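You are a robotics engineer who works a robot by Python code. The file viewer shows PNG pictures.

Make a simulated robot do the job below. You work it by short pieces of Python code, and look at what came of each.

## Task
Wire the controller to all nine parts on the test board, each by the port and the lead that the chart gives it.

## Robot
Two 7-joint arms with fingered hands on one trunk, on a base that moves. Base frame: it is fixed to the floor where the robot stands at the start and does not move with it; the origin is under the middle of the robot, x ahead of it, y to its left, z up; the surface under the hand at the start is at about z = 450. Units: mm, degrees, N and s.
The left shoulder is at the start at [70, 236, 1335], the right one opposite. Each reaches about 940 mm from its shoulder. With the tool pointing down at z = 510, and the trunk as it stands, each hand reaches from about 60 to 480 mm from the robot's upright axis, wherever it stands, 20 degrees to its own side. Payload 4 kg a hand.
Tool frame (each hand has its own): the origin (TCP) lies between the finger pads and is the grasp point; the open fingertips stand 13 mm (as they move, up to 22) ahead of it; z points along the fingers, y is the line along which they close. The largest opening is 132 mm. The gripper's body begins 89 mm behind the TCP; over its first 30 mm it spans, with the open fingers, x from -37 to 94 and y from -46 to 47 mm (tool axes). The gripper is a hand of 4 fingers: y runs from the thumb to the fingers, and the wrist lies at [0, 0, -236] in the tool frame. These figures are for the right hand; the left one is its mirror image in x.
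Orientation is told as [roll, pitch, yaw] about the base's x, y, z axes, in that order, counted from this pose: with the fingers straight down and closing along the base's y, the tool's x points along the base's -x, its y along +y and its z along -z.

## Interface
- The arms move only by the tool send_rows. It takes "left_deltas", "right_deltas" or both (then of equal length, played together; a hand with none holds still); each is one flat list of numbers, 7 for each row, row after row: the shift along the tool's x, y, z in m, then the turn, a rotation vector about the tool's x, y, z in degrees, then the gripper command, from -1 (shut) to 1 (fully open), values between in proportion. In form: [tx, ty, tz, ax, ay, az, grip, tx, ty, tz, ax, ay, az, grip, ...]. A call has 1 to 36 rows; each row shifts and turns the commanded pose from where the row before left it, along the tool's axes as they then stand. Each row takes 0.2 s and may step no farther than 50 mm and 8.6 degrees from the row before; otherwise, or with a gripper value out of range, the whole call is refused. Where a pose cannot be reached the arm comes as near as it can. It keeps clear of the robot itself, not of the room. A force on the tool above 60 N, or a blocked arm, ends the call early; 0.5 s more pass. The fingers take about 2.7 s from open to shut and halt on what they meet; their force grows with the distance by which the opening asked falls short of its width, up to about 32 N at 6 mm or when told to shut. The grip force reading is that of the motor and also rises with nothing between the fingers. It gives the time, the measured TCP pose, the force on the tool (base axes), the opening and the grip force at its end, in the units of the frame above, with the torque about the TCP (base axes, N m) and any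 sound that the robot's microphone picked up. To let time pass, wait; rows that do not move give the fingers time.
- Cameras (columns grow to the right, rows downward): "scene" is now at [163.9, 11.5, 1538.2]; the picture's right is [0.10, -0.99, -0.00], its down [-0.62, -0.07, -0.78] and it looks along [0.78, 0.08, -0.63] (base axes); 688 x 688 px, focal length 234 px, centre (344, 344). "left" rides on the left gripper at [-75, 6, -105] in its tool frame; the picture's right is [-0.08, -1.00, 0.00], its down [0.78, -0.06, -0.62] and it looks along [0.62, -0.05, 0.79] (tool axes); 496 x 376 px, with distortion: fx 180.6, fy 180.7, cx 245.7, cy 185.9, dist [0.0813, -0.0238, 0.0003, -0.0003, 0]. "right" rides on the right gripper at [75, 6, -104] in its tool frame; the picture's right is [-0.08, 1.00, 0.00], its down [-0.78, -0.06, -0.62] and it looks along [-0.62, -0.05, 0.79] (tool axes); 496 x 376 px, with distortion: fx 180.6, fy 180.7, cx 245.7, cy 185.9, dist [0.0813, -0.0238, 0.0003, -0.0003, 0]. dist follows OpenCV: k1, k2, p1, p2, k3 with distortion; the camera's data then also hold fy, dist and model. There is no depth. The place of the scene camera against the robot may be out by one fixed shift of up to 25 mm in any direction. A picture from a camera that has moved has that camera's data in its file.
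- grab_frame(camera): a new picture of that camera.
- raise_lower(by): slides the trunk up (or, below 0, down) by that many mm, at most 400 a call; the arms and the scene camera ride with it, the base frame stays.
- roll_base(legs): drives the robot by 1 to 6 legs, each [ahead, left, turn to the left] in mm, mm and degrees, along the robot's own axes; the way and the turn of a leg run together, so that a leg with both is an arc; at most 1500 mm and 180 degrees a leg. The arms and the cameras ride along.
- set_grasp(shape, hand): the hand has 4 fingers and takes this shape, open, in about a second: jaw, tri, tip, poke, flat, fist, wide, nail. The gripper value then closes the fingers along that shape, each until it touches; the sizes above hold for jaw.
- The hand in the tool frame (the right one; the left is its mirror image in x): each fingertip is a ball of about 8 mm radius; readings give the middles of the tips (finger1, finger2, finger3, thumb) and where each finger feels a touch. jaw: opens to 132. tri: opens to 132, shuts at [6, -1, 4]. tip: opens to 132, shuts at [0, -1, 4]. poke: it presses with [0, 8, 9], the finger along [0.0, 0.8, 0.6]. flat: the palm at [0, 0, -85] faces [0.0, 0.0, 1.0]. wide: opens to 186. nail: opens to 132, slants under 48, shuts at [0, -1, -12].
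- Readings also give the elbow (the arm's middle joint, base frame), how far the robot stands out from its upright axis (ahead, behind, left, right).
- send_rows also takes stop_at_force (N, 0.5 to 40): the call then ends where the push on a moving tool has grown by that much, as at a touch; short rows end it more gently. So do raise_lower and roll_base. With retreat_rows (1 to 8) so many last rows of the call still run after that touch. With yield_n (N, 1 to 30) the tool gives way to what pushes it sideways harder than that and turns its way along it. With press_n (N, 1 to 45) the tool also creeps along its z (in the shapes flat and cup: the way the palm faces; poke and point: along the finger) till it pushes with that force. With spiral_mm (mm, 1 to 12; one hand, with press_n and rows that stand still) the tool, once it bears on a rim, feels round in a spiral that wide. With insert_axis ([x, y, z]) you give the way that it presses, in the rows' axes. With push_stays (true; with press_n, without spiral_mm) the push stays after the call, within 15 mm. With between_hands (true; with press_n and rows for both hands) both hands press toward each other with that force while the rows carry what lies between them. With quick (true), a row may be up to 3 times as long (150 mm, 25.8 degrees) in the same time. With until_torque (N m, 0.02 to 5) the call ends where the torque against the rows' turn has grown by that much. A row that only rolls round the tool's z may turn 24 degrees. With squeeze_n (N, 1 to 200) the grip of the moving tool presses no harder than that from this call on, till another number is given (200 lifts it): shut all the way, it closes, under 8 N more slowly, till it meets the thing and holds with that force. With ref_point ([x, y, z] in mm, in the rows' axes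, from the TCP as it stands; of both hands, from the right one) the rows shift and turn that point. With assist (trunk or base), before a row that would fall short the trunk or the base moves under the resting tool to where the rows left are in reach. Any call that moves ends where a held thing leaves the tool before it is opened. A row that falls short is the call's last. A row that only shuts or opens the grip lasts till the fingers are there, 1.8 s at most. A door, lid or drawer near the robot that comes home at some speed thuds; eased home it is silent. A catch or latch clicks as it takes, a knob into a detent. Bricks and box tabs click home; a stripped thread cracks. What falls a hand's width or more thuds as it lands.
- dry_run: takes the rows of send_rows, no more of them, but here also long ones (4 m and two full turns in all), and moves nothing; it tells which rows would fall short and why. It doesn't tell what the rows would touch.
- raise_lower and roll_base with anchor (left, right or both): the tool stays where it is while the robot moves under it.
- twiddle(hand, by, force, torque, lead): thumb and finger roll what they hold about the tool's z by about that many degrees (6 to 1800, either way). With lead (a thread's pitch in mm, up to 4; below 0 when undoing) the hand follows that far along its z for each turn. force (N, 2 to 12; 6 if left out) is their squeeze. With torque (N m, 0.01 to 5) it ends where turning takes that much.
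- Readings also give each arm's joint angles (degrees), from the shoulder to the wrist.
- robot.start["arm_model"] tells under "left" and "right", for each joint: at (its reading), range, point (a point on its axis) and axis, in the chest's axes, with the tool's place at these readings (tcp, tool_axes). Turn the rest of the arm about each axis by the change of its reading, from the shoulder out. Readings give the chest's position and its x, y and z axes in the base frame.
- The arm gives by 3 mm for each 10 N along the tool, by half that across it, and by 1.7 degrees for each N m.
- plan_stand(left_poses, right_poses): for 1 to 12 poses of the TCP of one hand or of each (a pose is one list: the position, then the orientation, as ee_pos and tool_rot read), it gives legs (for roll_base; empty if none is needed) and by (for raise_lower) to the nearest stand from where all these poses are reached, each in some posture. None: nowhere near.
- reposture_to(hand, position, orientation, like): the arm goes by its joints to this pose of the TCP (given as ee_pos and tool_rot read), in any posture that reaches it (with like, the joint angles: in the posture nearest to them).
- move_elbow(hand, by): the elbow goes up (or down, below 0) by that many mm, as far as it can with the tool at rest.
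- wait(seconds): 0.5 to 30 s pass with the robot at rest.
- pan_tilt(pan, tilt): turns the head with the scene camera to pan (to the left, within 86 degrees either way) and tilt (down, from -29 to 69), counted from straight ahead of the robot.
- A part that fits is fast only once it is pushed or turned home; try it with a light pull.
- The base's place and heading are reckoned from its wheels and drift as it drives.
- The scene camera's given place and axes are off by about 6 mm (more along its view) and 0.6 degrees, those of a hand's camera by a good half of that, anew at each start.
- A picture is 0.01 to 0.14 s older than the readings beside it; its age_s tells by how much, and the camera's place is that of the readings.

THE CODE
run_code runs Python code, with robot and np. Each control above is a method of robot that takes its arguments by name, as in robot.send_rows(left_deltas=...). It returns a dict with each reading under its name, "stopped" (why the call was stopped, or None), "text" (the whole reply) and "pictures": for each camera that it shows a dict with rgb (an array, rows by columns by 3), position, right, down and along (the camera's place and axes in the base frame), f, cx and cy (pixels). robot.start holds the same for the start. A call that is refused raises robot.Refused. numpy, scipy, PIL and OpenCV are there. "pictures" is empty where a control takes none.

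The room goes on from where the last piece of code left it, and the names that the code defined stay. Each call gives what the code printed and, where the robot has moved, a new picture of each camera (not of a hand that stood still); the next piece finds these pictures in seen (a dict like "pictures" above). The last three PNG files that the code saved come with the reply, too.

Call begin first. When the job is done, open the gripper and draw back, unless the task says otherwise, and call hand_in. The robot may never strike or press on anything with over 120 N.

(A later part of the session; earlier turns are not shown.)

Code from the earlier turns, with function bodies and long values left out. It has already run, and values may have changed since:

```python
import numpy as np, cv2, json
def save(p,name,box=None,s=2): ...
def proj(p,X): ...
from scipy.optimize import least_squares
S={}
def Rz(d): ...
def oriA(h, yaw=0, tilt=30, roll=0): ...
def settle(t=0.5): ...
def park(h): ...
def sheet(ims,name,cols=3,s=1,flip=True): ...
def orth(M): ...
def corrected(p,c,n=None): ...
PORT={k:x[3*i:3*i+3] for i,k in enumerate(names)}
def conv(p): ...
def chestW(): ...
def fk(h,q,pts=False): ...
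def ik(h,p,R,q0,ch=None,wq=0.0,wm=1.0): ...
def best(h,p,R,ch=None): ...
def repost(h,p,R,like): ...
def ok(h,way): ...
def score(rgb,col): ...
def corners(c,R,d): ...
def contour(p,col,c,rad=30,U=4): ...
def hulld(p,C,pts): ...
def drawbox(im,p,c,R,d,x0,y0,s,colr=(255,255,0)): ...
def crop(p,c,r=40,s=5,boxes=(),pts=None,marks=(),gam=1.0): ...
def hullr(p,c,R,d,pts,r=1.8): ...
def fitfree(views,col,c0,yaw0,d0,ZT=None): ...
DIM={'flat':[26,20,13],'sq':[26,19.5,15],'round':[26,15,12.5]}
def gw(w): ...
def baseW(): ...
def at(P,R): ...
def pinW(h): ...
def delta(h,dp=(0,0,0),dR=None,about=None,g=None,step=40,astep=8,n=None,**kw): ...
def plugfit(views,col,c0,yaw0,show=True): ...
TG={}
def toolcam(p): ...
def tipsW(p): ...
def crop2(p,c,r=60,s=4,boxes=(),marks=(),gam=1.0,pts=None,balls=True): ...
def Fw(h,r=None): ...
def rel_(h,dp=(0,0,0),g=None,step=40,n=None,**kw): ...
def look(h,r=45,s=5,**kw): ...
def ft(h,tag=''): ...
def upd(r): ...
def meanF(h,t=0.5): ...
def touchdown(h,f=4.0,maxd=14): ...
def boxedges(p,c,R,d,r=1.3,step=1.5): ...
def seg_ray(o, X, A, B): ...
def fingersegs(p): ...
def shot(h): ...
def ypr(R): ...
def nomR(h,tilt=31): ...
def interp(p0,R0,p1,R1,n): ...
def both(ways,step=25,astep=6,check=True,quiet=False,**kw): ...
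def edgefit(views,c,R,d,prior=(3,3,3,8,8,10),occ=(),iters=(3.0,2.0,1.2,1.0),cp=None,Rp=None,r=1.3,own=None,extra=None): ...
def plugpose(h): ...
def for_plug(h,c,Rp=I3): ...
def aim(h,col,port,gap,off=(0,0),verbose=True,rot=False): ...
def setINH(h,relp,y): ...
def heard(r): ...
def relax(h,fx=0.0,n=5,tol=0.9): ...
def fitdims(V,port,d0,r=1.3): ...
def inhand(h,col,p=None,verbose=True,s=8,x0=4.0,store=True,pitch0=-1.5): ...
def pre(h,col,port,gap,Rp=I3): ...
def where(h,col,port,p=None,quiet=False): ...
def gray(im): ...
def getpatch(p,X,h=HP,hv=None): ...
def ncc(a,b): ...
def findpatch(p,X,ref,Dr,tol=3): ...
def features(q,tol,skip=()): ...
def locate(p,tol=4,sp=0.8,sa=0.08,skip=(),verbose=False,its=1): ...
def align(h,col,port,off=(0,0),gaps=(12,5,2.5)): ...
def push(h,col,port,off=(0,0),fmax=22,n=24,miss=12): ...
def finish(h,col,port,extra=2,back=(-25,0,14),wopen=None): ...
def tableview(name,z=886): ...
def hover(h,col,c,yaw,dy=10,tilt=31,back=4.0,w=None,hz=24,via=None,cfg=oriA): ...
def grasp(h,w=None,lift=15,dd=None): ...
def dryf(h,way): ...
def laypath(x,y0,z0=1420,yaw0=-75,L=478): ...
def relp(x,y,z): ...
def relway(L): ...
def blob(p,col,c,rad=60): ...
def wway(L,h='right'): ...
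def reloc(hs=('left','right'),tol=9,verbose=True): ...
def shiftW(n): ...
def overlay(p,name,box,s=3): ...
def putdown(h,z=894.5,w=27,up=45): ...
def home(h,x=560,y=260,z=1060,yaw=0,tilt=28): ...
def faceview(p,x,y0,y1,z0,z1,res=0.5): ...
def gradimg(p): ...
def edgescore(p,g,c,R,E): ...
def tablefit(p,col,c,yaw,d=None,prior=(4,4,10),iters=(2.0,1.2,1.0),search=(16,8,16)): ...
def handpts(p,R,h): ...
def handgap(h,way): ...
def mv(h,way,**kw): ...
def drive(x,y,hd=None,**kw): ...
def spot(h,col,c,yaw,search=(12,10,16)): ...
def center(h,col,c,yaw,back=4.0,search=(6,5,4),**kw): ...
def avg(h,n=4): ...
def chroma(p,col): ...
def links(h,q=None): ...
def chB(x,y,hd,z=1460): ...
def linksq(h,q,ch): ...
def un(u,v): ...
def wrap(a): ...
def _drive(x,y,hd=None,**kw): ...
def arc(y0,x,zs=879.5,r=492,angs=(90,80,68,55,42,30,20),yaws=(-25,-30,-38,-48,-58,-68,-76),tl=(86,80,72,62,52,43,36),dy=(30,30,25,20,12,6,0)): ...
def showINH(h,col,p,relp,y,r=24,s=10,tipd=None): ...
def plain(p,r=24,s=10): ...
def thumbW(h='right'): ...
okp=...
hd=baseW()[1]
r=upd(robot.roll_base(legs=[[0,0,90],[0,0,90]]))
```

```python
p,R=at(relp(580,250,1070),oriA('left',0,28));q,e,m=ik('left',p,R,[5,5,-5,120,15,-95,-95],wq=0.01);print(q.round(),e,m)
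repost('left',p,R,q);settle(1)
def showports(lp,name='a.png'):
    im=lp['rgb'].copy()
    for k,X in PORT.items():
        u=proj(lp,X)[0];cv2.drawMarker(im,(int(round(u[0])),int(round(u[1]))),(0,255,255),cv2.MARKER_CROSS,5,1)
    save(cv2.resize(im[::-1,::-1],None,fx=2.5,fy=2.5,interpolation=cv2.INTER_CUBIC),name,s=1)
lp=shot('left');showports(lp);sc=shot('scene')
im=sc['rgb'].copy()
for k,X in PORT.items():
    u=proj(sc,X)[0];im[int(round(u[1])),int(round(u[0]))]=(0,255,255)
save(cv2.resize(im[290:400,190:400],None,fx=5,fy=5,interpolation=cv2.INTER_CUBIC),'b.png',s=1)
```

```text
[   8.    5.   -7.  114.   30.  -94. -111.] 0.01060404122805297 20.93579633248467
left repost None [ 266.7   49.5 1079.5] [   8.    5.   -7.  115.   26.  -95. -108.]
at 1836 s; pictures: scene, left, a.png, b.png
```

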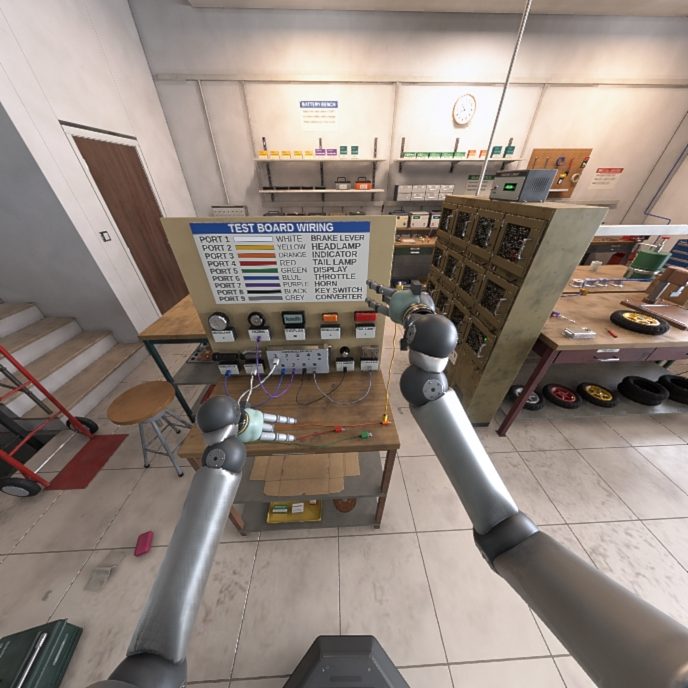

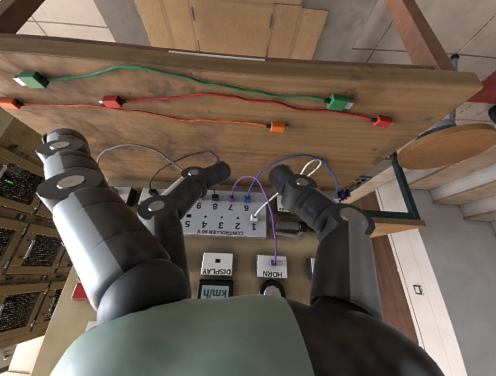

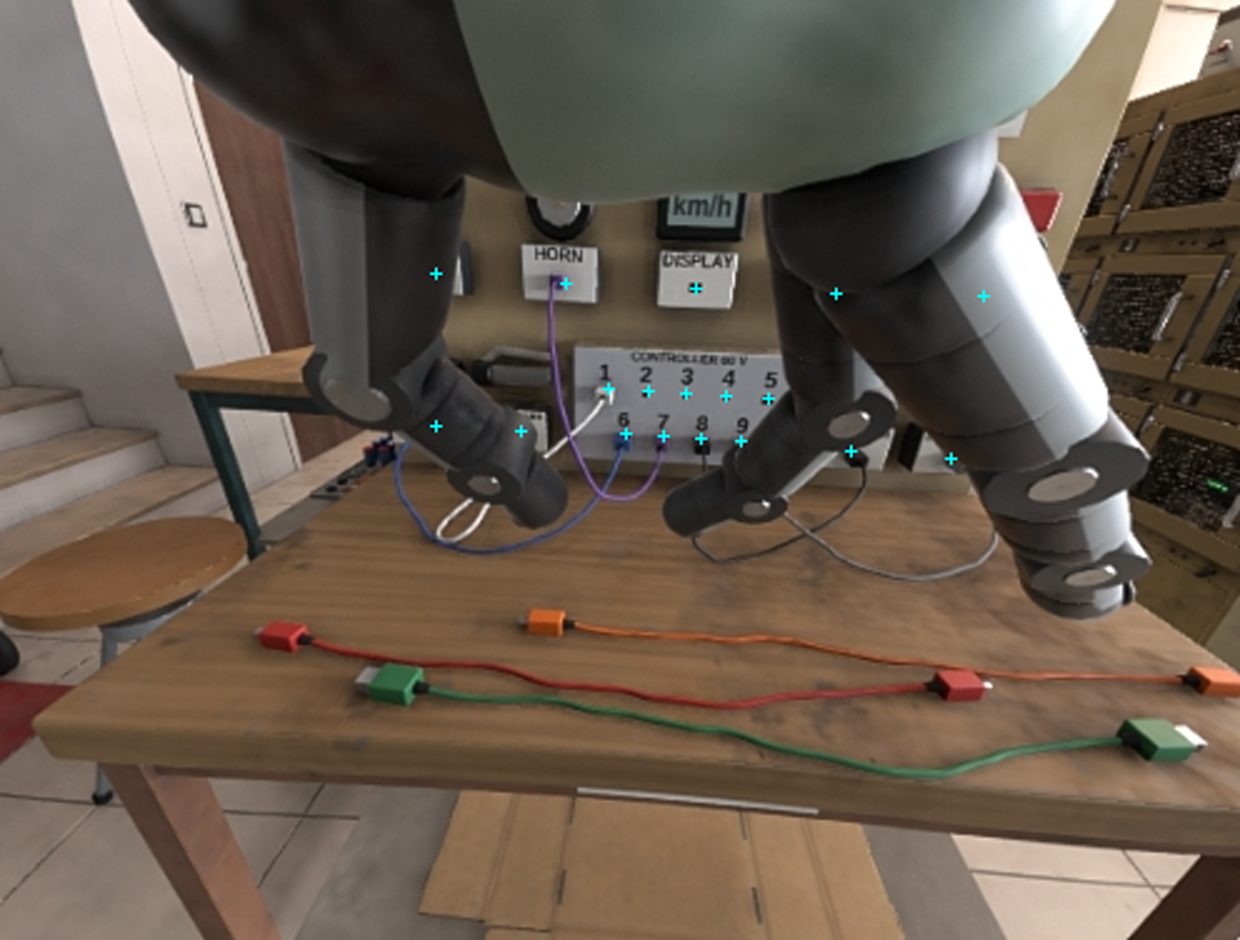

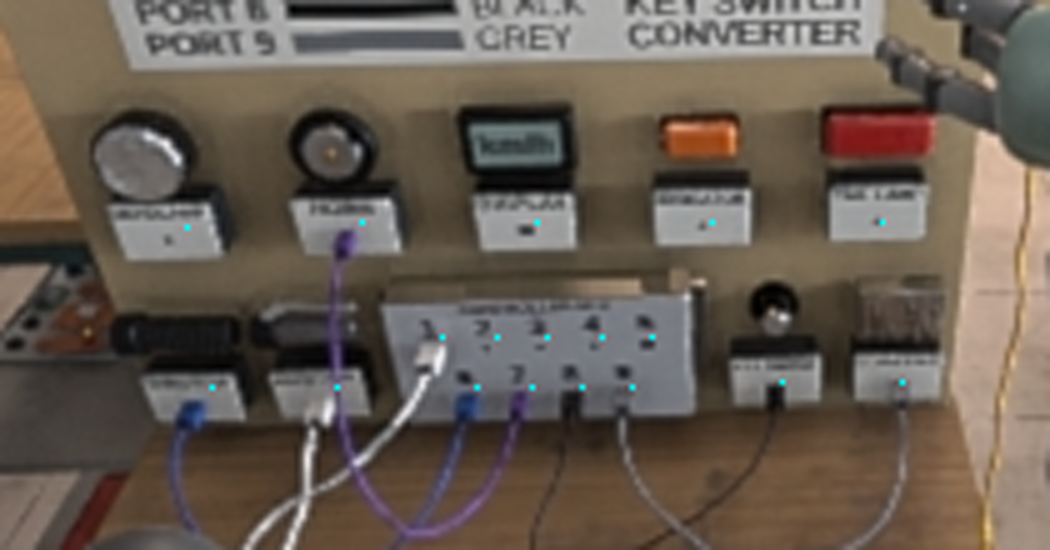

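```python
ob=[(lp,PORT['disp'],un(697,288)),(lp,PORT['p2'],un(647,392)),(lp,PORT['p5'],un(769,398)),
    (lp,np.array([379,197,886.]),un(397,685)),(lp,np.array([386,-277,886.]),un(1157,741)),(lp,np.array([414,295,886.]),un(284,636)),(lp,np.array([415,-178,886.]),un(960,686)),(lp,np.array([441,113,886.]),un(546,623))]
for k,(u,v) in {'head':(168,240),'disp':(526,229),'ind':(703,225),'tail':(877,221)}.items(): ob.append((sc,PORT[k],(190+(u+.5)/5-.5,290+(v+.5)/5-.5)))
c=np.array([700,0,0.])
s=least_squares(lambda n:np.concatenate([proj(p,Rz(n[2])@(X-c)+c+[n[0],n[1],0])[0]-u for p,X,u in ob]),np.zeros(3),loss='soft_l1');print(s.x,s.fun.round(1))
shiftW(s.x);print(baseW())
drive(-215,400,0);print(pinW('right'),S['right_grip_width'],S['stands out'])
```

```text
[-17.29   4.37   1.35] [ 1.3 -0.2  1.4 -1.1  1.2 -1.1  0.   0.4 -1.5  0.3 -0.4 -0.2  0.7  0.5 -0.3 -0.1  0.6  0.1  0.3  1.1  0.2  1.4  0.4  1.6]
(array([-301.18, -175.35]), np.float64(-1.8928617372209828))
base (array([-215.69,  416.1 ]), np.float64(0.0071382627790228526)) 
[ 508.17  277.53 1436.68] 11.6 [737.0, 288.0, 321.0, 328.0]
at 1840 s; pictures: scene, right, left
```

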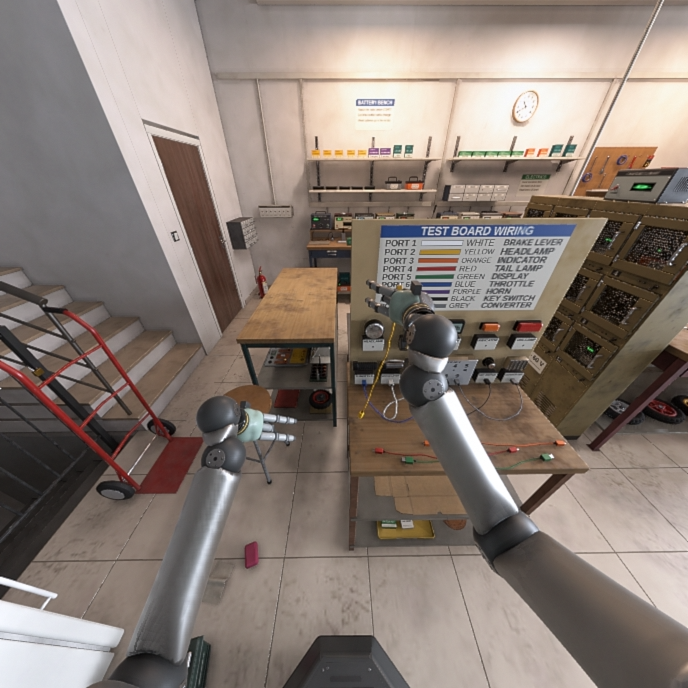

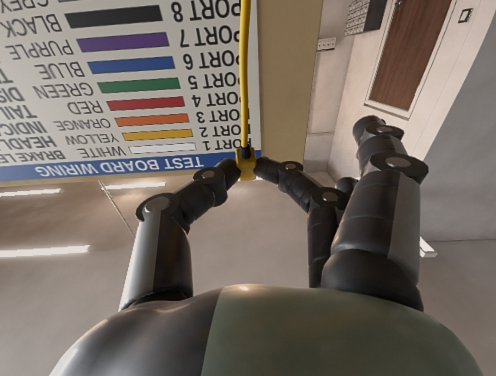

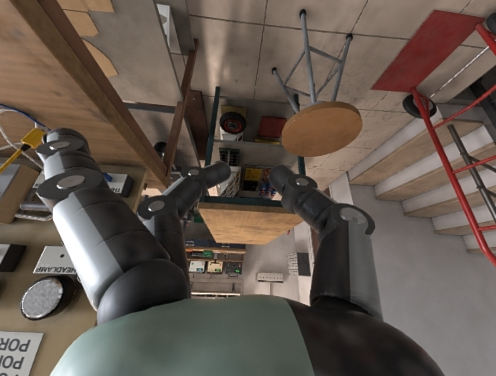

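```python
w0=at([505,322,1420],oriA('right',-25,86))
mv('right',w0,step=6)
settle(22)
ims=[]
for i in range(4):
    sc=shot('scene');ims.append(crop(sc,np.array([485,330,930.]),r=35,s=5,marks=[np.array([485,335,940.])]));settle(0.5)
sheet(ims,'a.png',cols=4,flip=False);print(S['right_grip_width'])
```

```text
right at [ 502.1  323.2 1424.7] err [ 0.5 -1.7  4.4] 0.4 F [-1.2  0.5 -0.2] w 11.9 q [  88.   23.  -92.  102.    8. -104.   -4.]  
11.9
at 1872 s; pictures: scene, right, a.png
```

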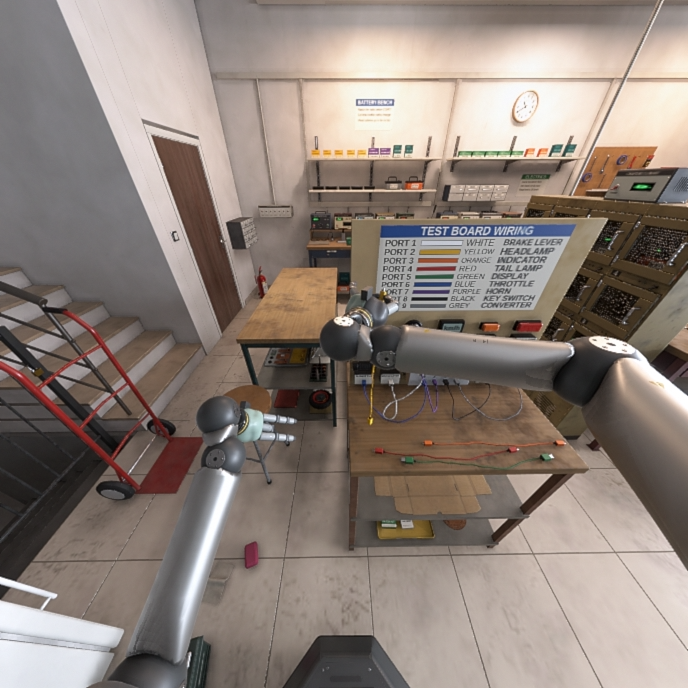

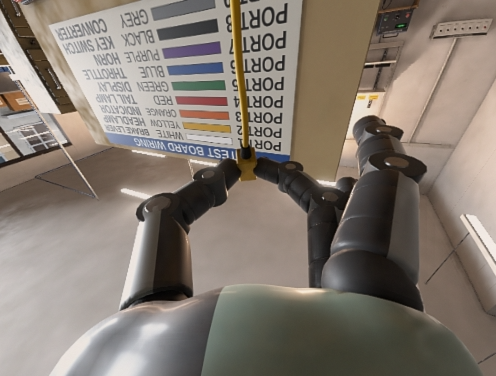

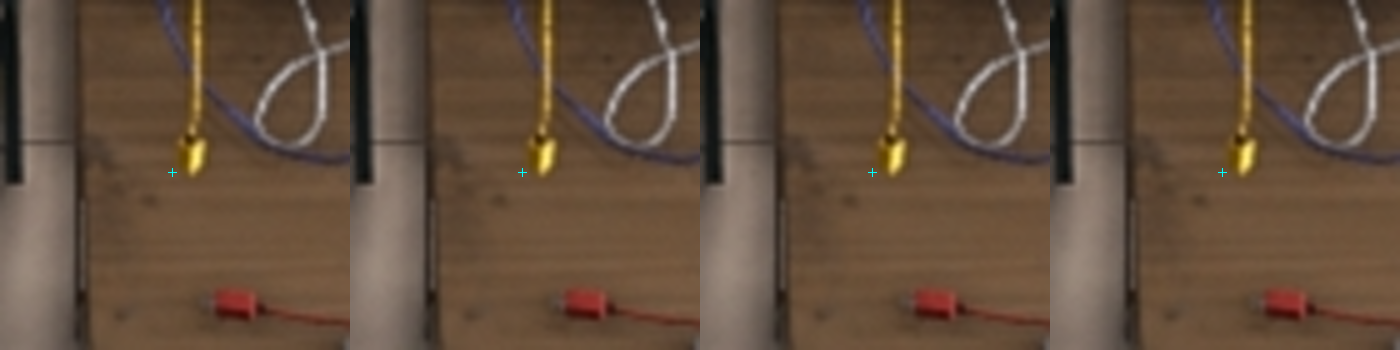

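```python
W_=[([498,322,1372],-25,86),([498,250,1355],-30,80),([496,160,1322],-38,72),([492,70,1265],-48,62),([486,-10,1190],-58,52),([480,-70,1110],-68,43),([478,-115,1040],-76,36)]
A=[at(P,oriA('right',yw,t)) for P,yw,t in W_]
mv('right',A[:2],step=5,astep=2);sc=shot('scene');i1=crop(sc,np.array([485,300,890.]),r=40,s=5)
mv('right',A[2:4],step=9,astep=2);sc=shot('scene');i2=crop(sc,np.array([485,300,890.]),r=40,s=5)
mv('right',A[4:],step=12,astep=3);sc=shot('scene');i3=crop(sc,np.array([485,300,890.]),r=40,s=5)
sheet([i1,i2,i3],'a.png',flip=False);tableview('b.png');print(pinW('right'),S['right_grip_width'],np.round(S['right_joint angles']))
```

```text
[ 477.21 -114.28 1039.4 ] 11.5 [ 40.  25. -22.  57.  18. -84. -28.]
at 1891 s; pictures: scene, right, a.png, b.png
```

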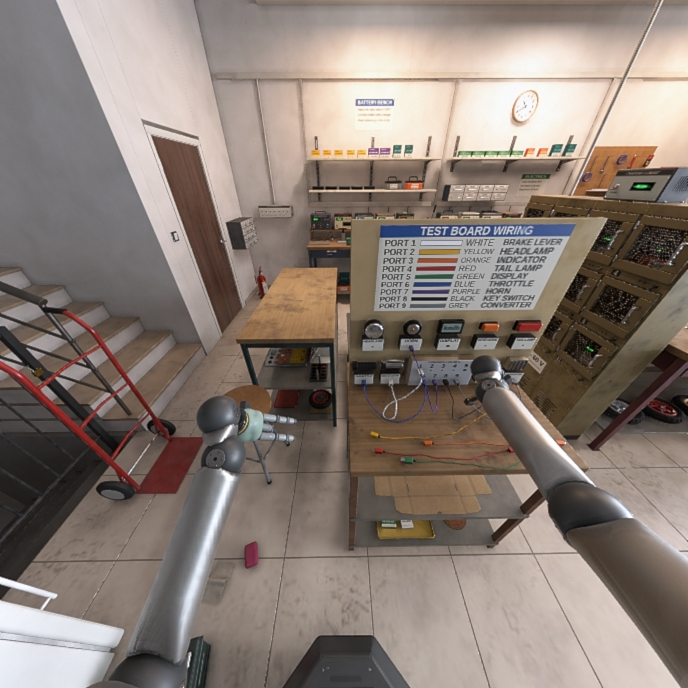

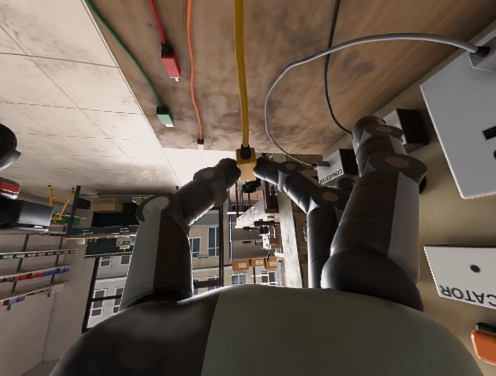

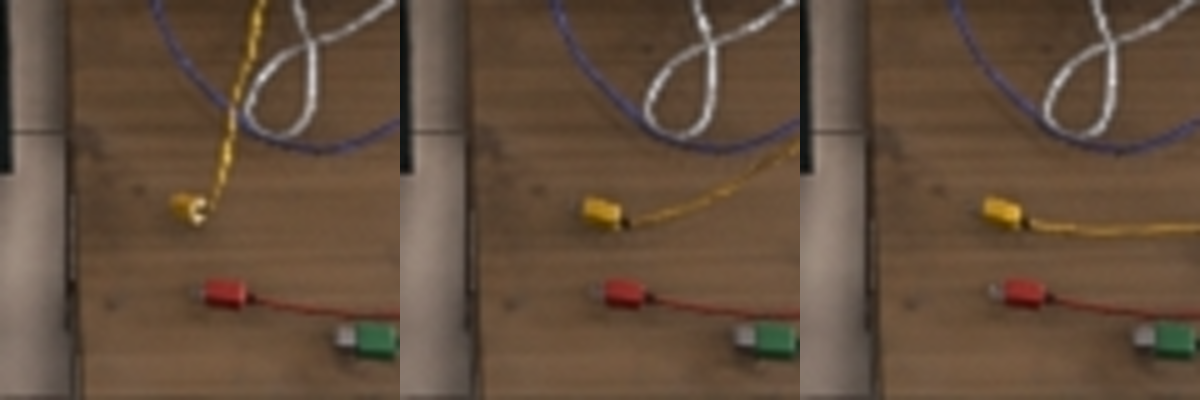

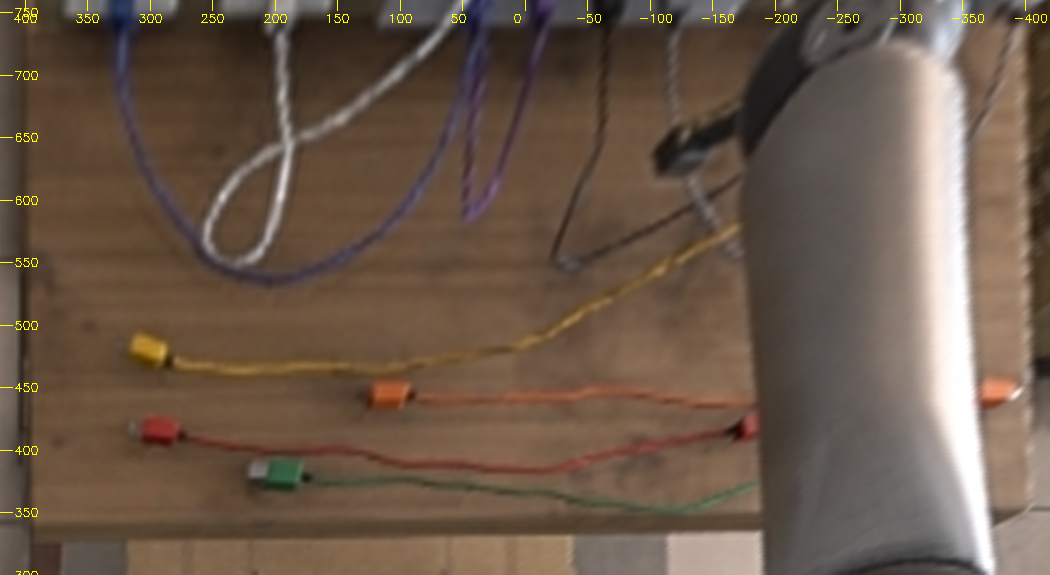

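```python
mv('right',at([478,-118,1010],oriA('right',-62,33)),step=12)
mv('left',at(relp(540,250,1080),oriA('left',0,28)))
drive(-65,70,0,anchor='right');settle()
mv('left',at([478,300,1000],oriA('left',0,25)));settle();reloc(('left',))
cT,yT,i1=spot('left','yellow',[480,302],75,search=(14,14,22))
print(pinW('right'),np.round(S['right_joint angles']),np.round(S['left_joint angles']))
i2=hover('left','yellow',cT,yT,dy=11,back=5,via=[at([cT[0],cT[1],965],oriA('left',35,30))])
sheet([i1,i2],'a.png')
```

```text
left at [ 323.   672.  1084.4] err [0.7 7.1 0.6] 0.1 F [ 0.9  0.5 -0.9] w 30.0 q [   3.    6.   -6.  122.   26.  -97. -108.]  
base (array([-63.02,  68.44]), np.float64(-0.2928617372209885)) 
left at [ 479.1  299.1 1008.6] err [2.9 0.3 4.7] 0.2 F [ 0.2  0.1 -0.3] w 30.0 q [   0.    2.   -8.  113.   25.  -88. -107.]  
reloc 8 [-2.6  -0.03  0.3 ] maxres 1.4 base (array([-60.11,  72.58]), np.float64(-0.5968688663202784))
spot yellow [478.6 306.1 886. ] 70.1
[ 485.12 -119.34 1010.3 ] [  34.   23.  -63.   97.   27. -112.   -4.] [   0.    2.   -7.  113.   25.  -88. -107.]
left at [473.4 296.3 915.6] err [-3.3 -2.6 -3.1] 0.2 F [-0.3  0.1 -0.1] w 23.3 q [ 26.  22. -66.  85.  65. -96. -37.]  
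left yellow plug [477.1 306.5 886. ] 69.1 corr [2.  2.3 0. ] pin z 911.4
at 1907 s; pictures: scene, right, left, a.png
```

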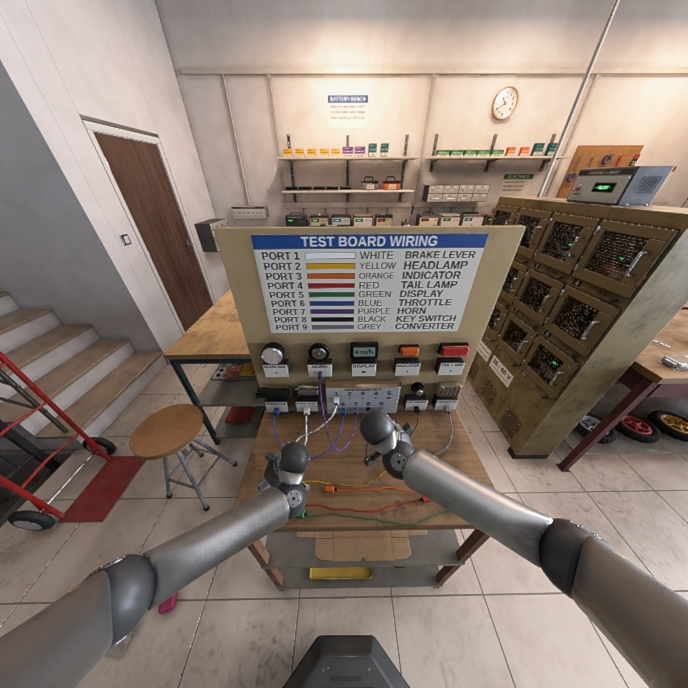

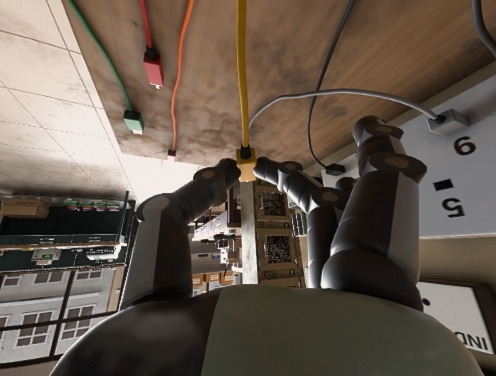

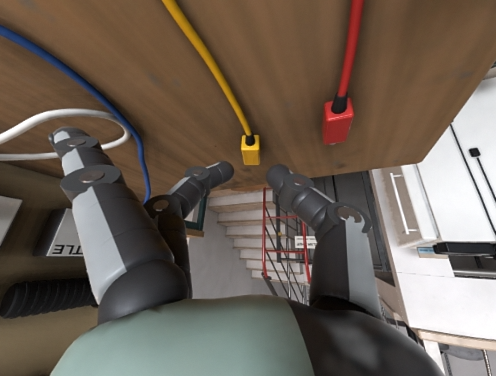

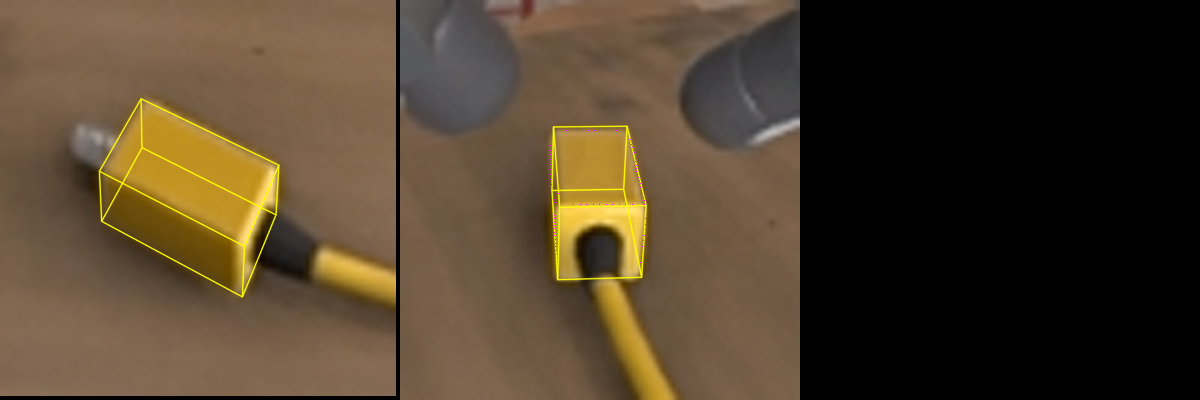

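```python
a=grasp('left',lift=12)
rel_('left',[-3,-5,55],step=8);settle();print(Fw('left').round(1),S['left_touch'])
sheet(a,'a.png')
```

```text
left down: F [-0.1  0.5  6.4] pin [476.8 302.9 890.7] [476.  302.8 892.4] touch [None, None, None, [-6.8, -24.6, 15.2]]
held w 6.1 gf 14.0 [False, True, False, True]
[ 0.3  0.7 -0.9] [None, [0.3, 5.4, 5.0], None, [0.3, -9.5, 3.9]]
at 1921 s; pictures: scene, left, a.png
```

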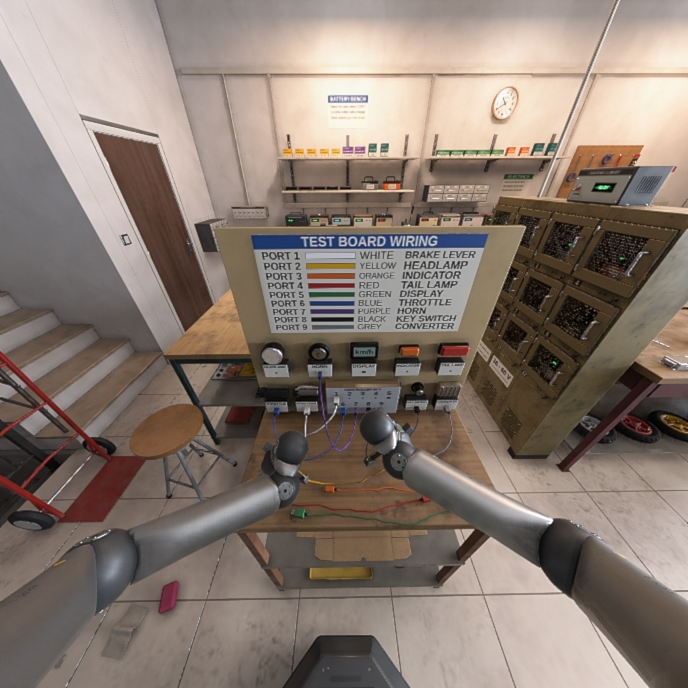

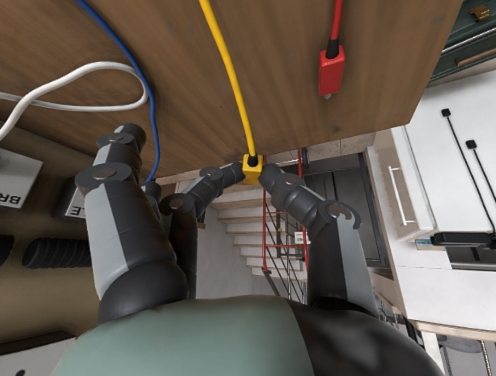

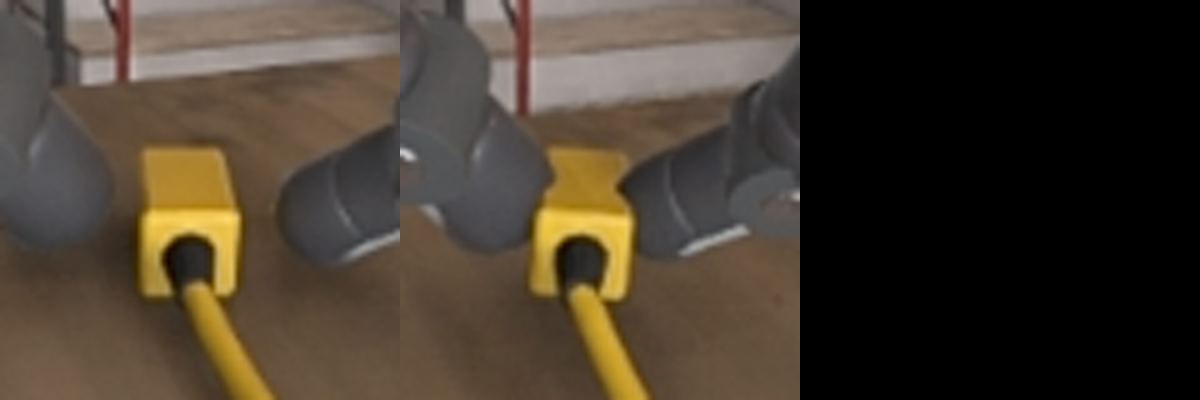

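```python
mv('left',[at([470,308,930],oriA('left',72,28)),at([470,308,915],oriA('left',72,28))],step=6)
putdown('left',z=895,w=24,up=25);settle(1)
def oriR(h,yaw,tilt): return oriA(h,yaw,tilt,-2.5 if h=='right' else 2.5)
i0=center('left','yellow',[471,313],78,4,search=(10,10,16))
i1=hover('left','yellow',TG['left']['c'],TG['left']['yaw'],dy=7,back=4,tilt=30,cfg=oriR)
sheet([i0,i1],'a.png')
```

```text
left put at [470.4 308.2 897.5] [-1.6  2.9  7. ]
left yellow plug [471.5 315.5 886. ] 78.6 corr [0.2 2.6 0. ] pin z 919.6
left yellow plug [471.  314.4 886. ] 82.7 corr [-1.1 -2.1  0. ] pin z 916.6
at 1934 s; pictures: scene, left, a.png
```

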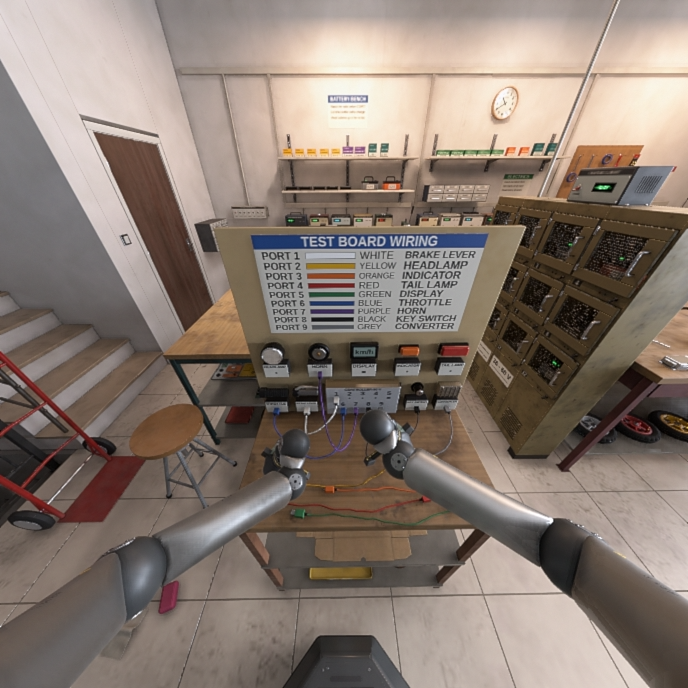

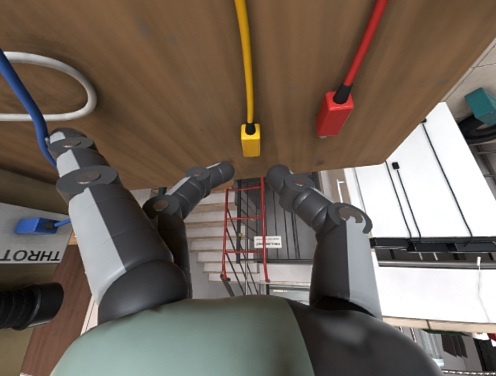

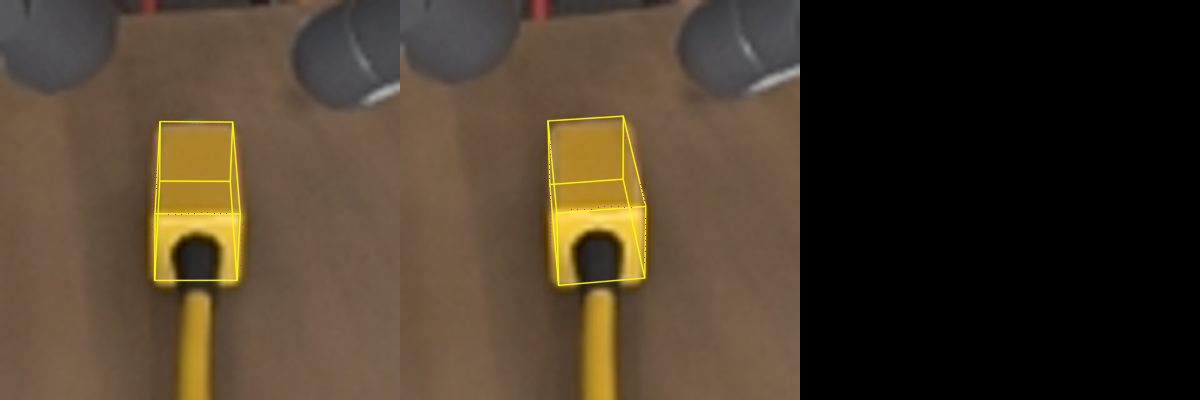

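```python
a=grasp('left',lift=12)
rel_('left',[-3,-8,55],step=8);settle();print(Fw('left').round(1),S['left_touch'],S['left_grip_width'])
sheet(a,'a.png')
```

```text
left down: F [0.9 0.7 5.5] pin [469.7 309.  891.3] [469.7 308.5 892.5] touch [None, [-5.3, 18.9, 14.5], None, None]
held w 10.6 gf 14.2 [False, True, False, True]
[-0.2  0.2 -0.2] [None, [0.4, 7.8, 3.9], None, [1.0, -6.7, 2.9]] 10.6
at 1947 s; pictures: scene, left, a.png
```

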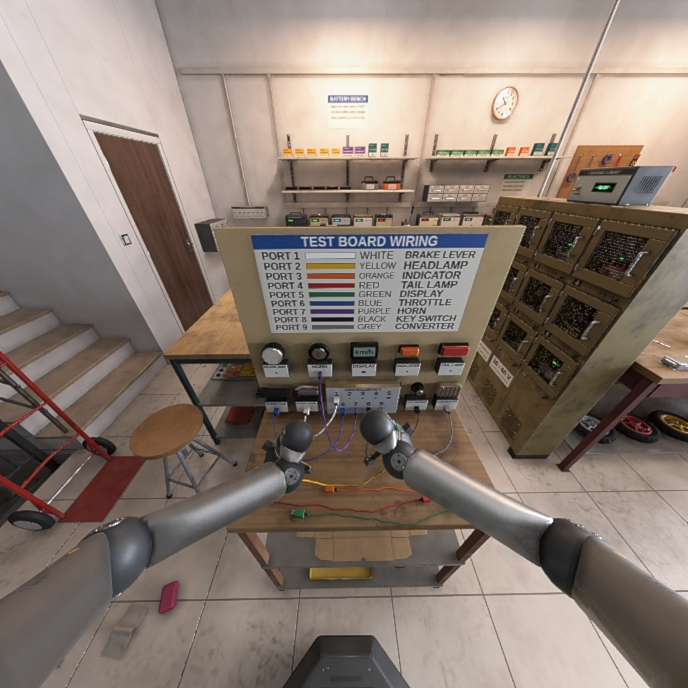

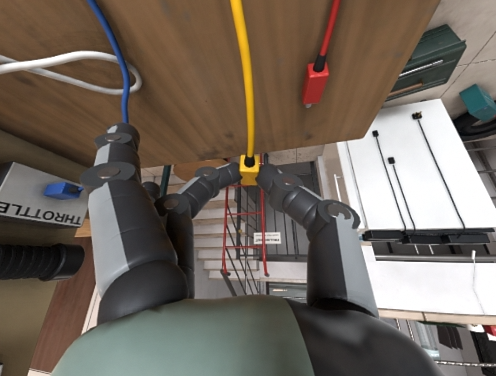

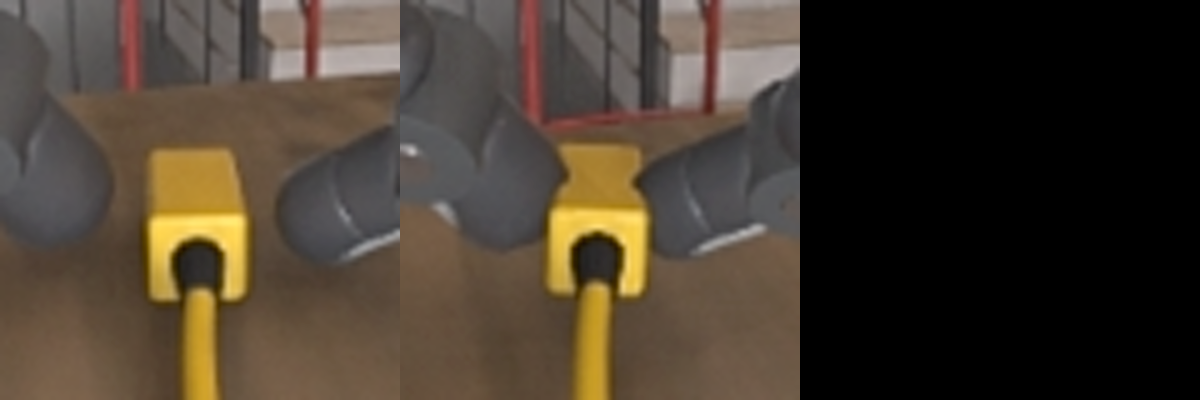

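```python
both({'left':[at([465,280,1030],oriA('left',50,31)),at([470,205,1080],oriA('left',0,31))],
      'right':[at([478,-112,1040],oriA('right',-40,31)),at([480,-100,1080],oriA('right',0,31))]})
drive(-62,-85,0);settle();print(pinW('left'),pinW('right'))
drive(-15,-85,0);settle();reloc()
pl=avg('left');pr=avg('right')
o1,i1=inhand('left','yellow',p=pl,x0=3.5);o2,i2=inhand('right','yellow',p=pr,x0=2.5);sheet([i1,i2],'a.png');print(pinW('left'),pinW('right'))
```

```text
left pin [ 471.7  206.5 1080.9] F [-0.1  0.1 -0.3] w 10.6 14.2 q [ 19.  26. -50. 122.  54. -98. -89.]
right pin [ 479.9 -102.  1083.6] F [ 0.3  0.7 -0.3] w 11.4 14.6 q [  4.  12. -21. 123.  16. -94. -81.]
base (array([-62.1 , -92.72]), np.float64(-0.49686886632028404)) 
[ 470.36   42.72 1079.61] [ 478.69 -266.39 1082.62]
base (array([-13.33, -86.93]), np.float64(-0.3968688663202897)) 
reloc 36 [ 0.85 -0.84 -0.16] maxres 2.5 base (array([-14.28, -88.07]), np.float64(-0.23324550456609927))
left in hand [ 3.7 -0.3 -4.7  4.7  1.   0.4]
right in hand [-0.4  2.1 -2.3 -3.3 -9.1 -2.2]
[ 518.42   49.82 1080.61] [ 528.76 -259.25 1083.42]
at 1955 s; pictures: scene, right, left, a.png
```

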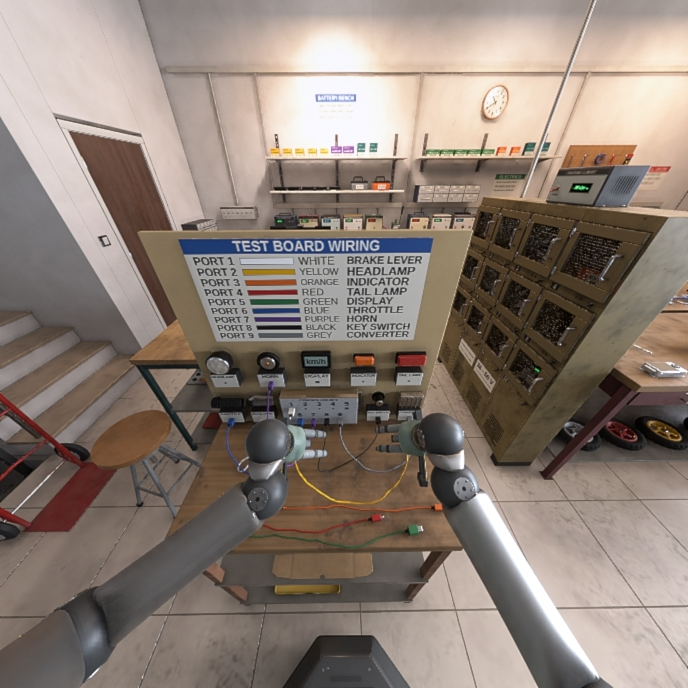

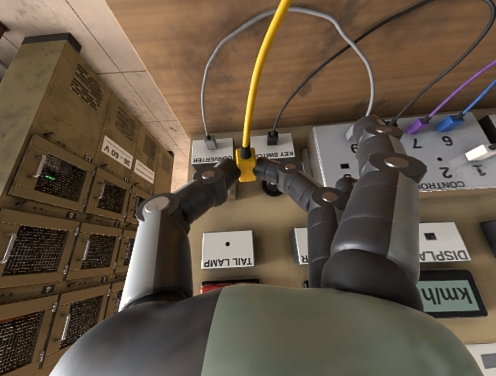

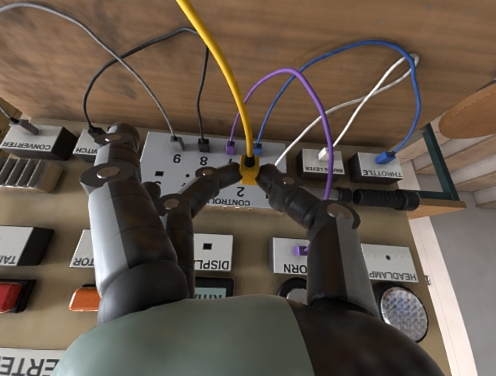

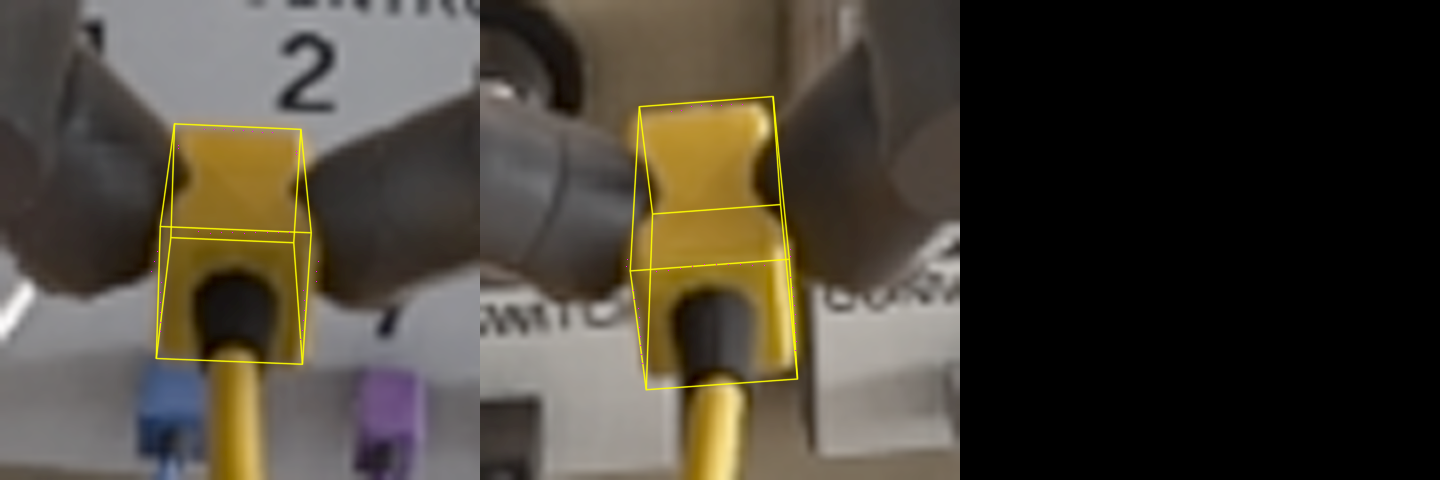

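```python
DIM['round']=[26,13.8,13.2]
setINH('left',[3.7,-0.6,-4.7],[4.6,0.8,0.4])
p,R=pre('left','yellow','p2',55,Rz(-1))
both({'left':[(p+[-40,0,25],R),(p,R)],'right':[at([560,-245,1075],oriA('right',0,31)),at([590,-235,1070],oriA('right',0,31))]},step=12);settle()
pl=avg('left')
o1,i1=inhand('left','yellow',p=pl,x0=3.7,store=False,pitch0=0)
i2=showINH('left','yellow',pl,[3.7,-0.6,-4.7],[4.6,0.8,0.4])
sheet([i1,i2,plain(pl)],'a.png');print(Fw('left').round(1))
```

```text
left pin [ 617.6   50.6 1012.8] F [ 0.3 -0.4  0.6] w 10.6 14.8 q [  11.   -8.  -14.   98.   40.  -76. -123.]
right pin [ 589.7 -234.9 1071. ] F [-0.5 -0.9  0.6] w 11.5 14.0 q [ 13.   8. -22. 110.  14. -90. -81.]
left in hand [ 3.  -1.1 -4.9  3.1 -2.  -0.9]
[ 0.1  0.6 -0.5]
at 1959 s; pictures: scene, right, left, a.png
```

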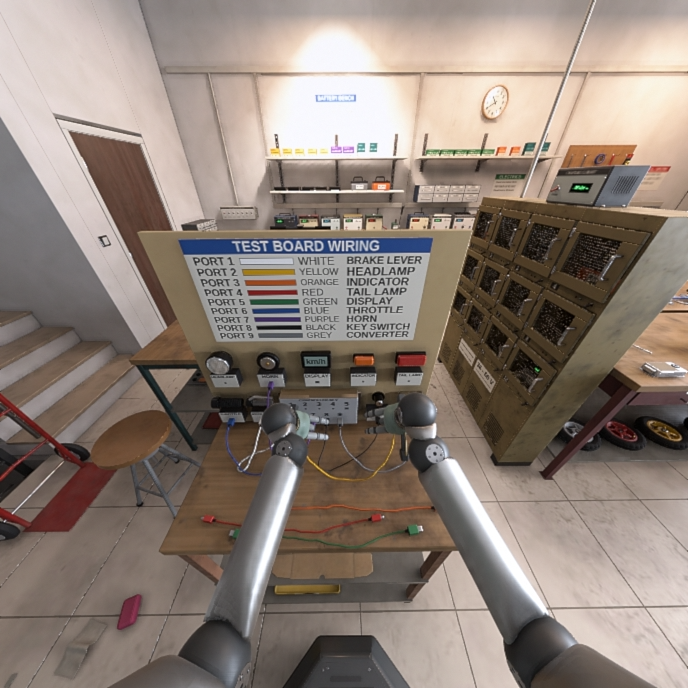

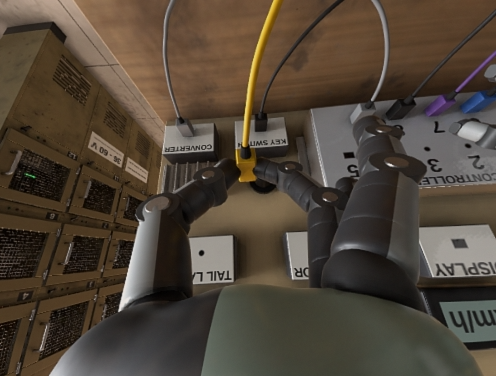

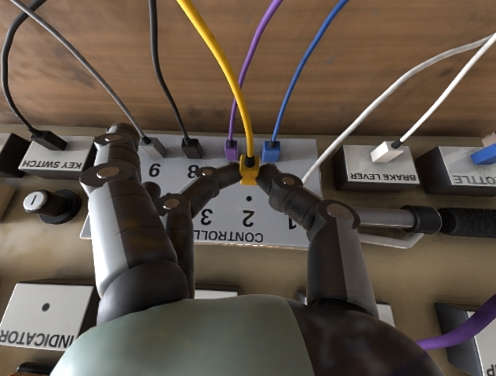

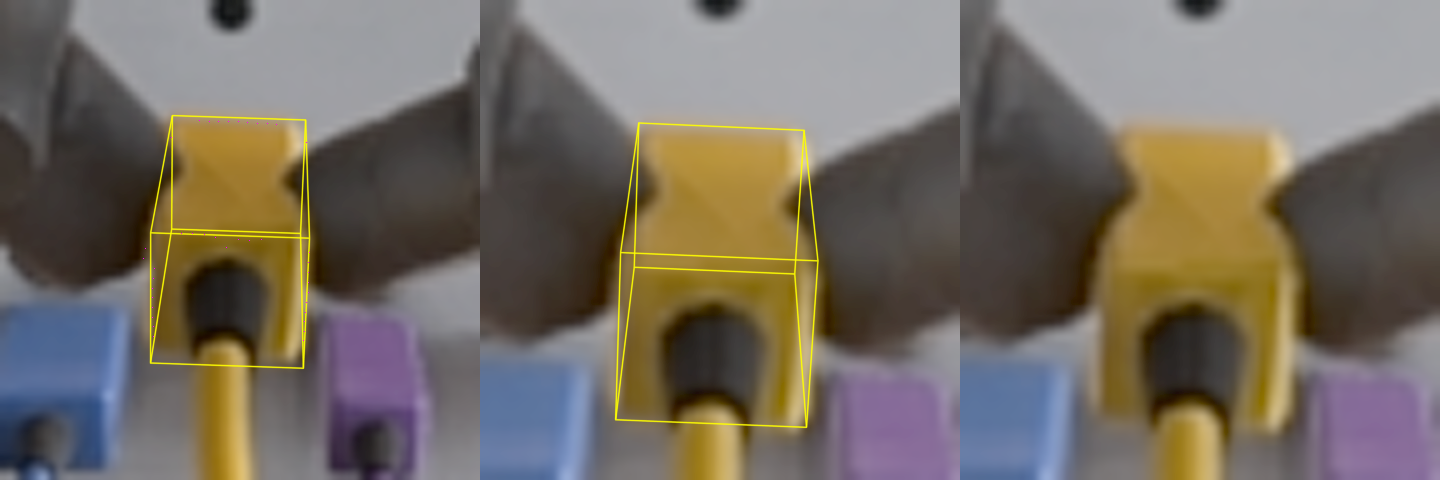

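```python
setINH('left',[3.5,-0.85,-4.8],[3.8,0,0.4])
mv('left',pre('left','yellow','p2',22,Rz(-1)),step=8);settle();print(Fw('left').round(1),S['left_touch'])
im=align('left','yellow','p2');sheet([im],'a.png');print(Fw('left').round(1),S['left_touch'])
```

```text
[-0.1 -0.2 -0.6] [None, [-0.2, 8.0, 4.3], None, [0.2, -5.5, 2.7]]
aligned n 8 [-2.05  0.12  0.14] [-1.1  0.1  0.1]
[-0.6  0.2  0.3] [None, [0.1, 8.0, 4.1], None, [-0.2, -6.6, 2.8]]
at 1964 s; pictures: scene, left, a.png
```

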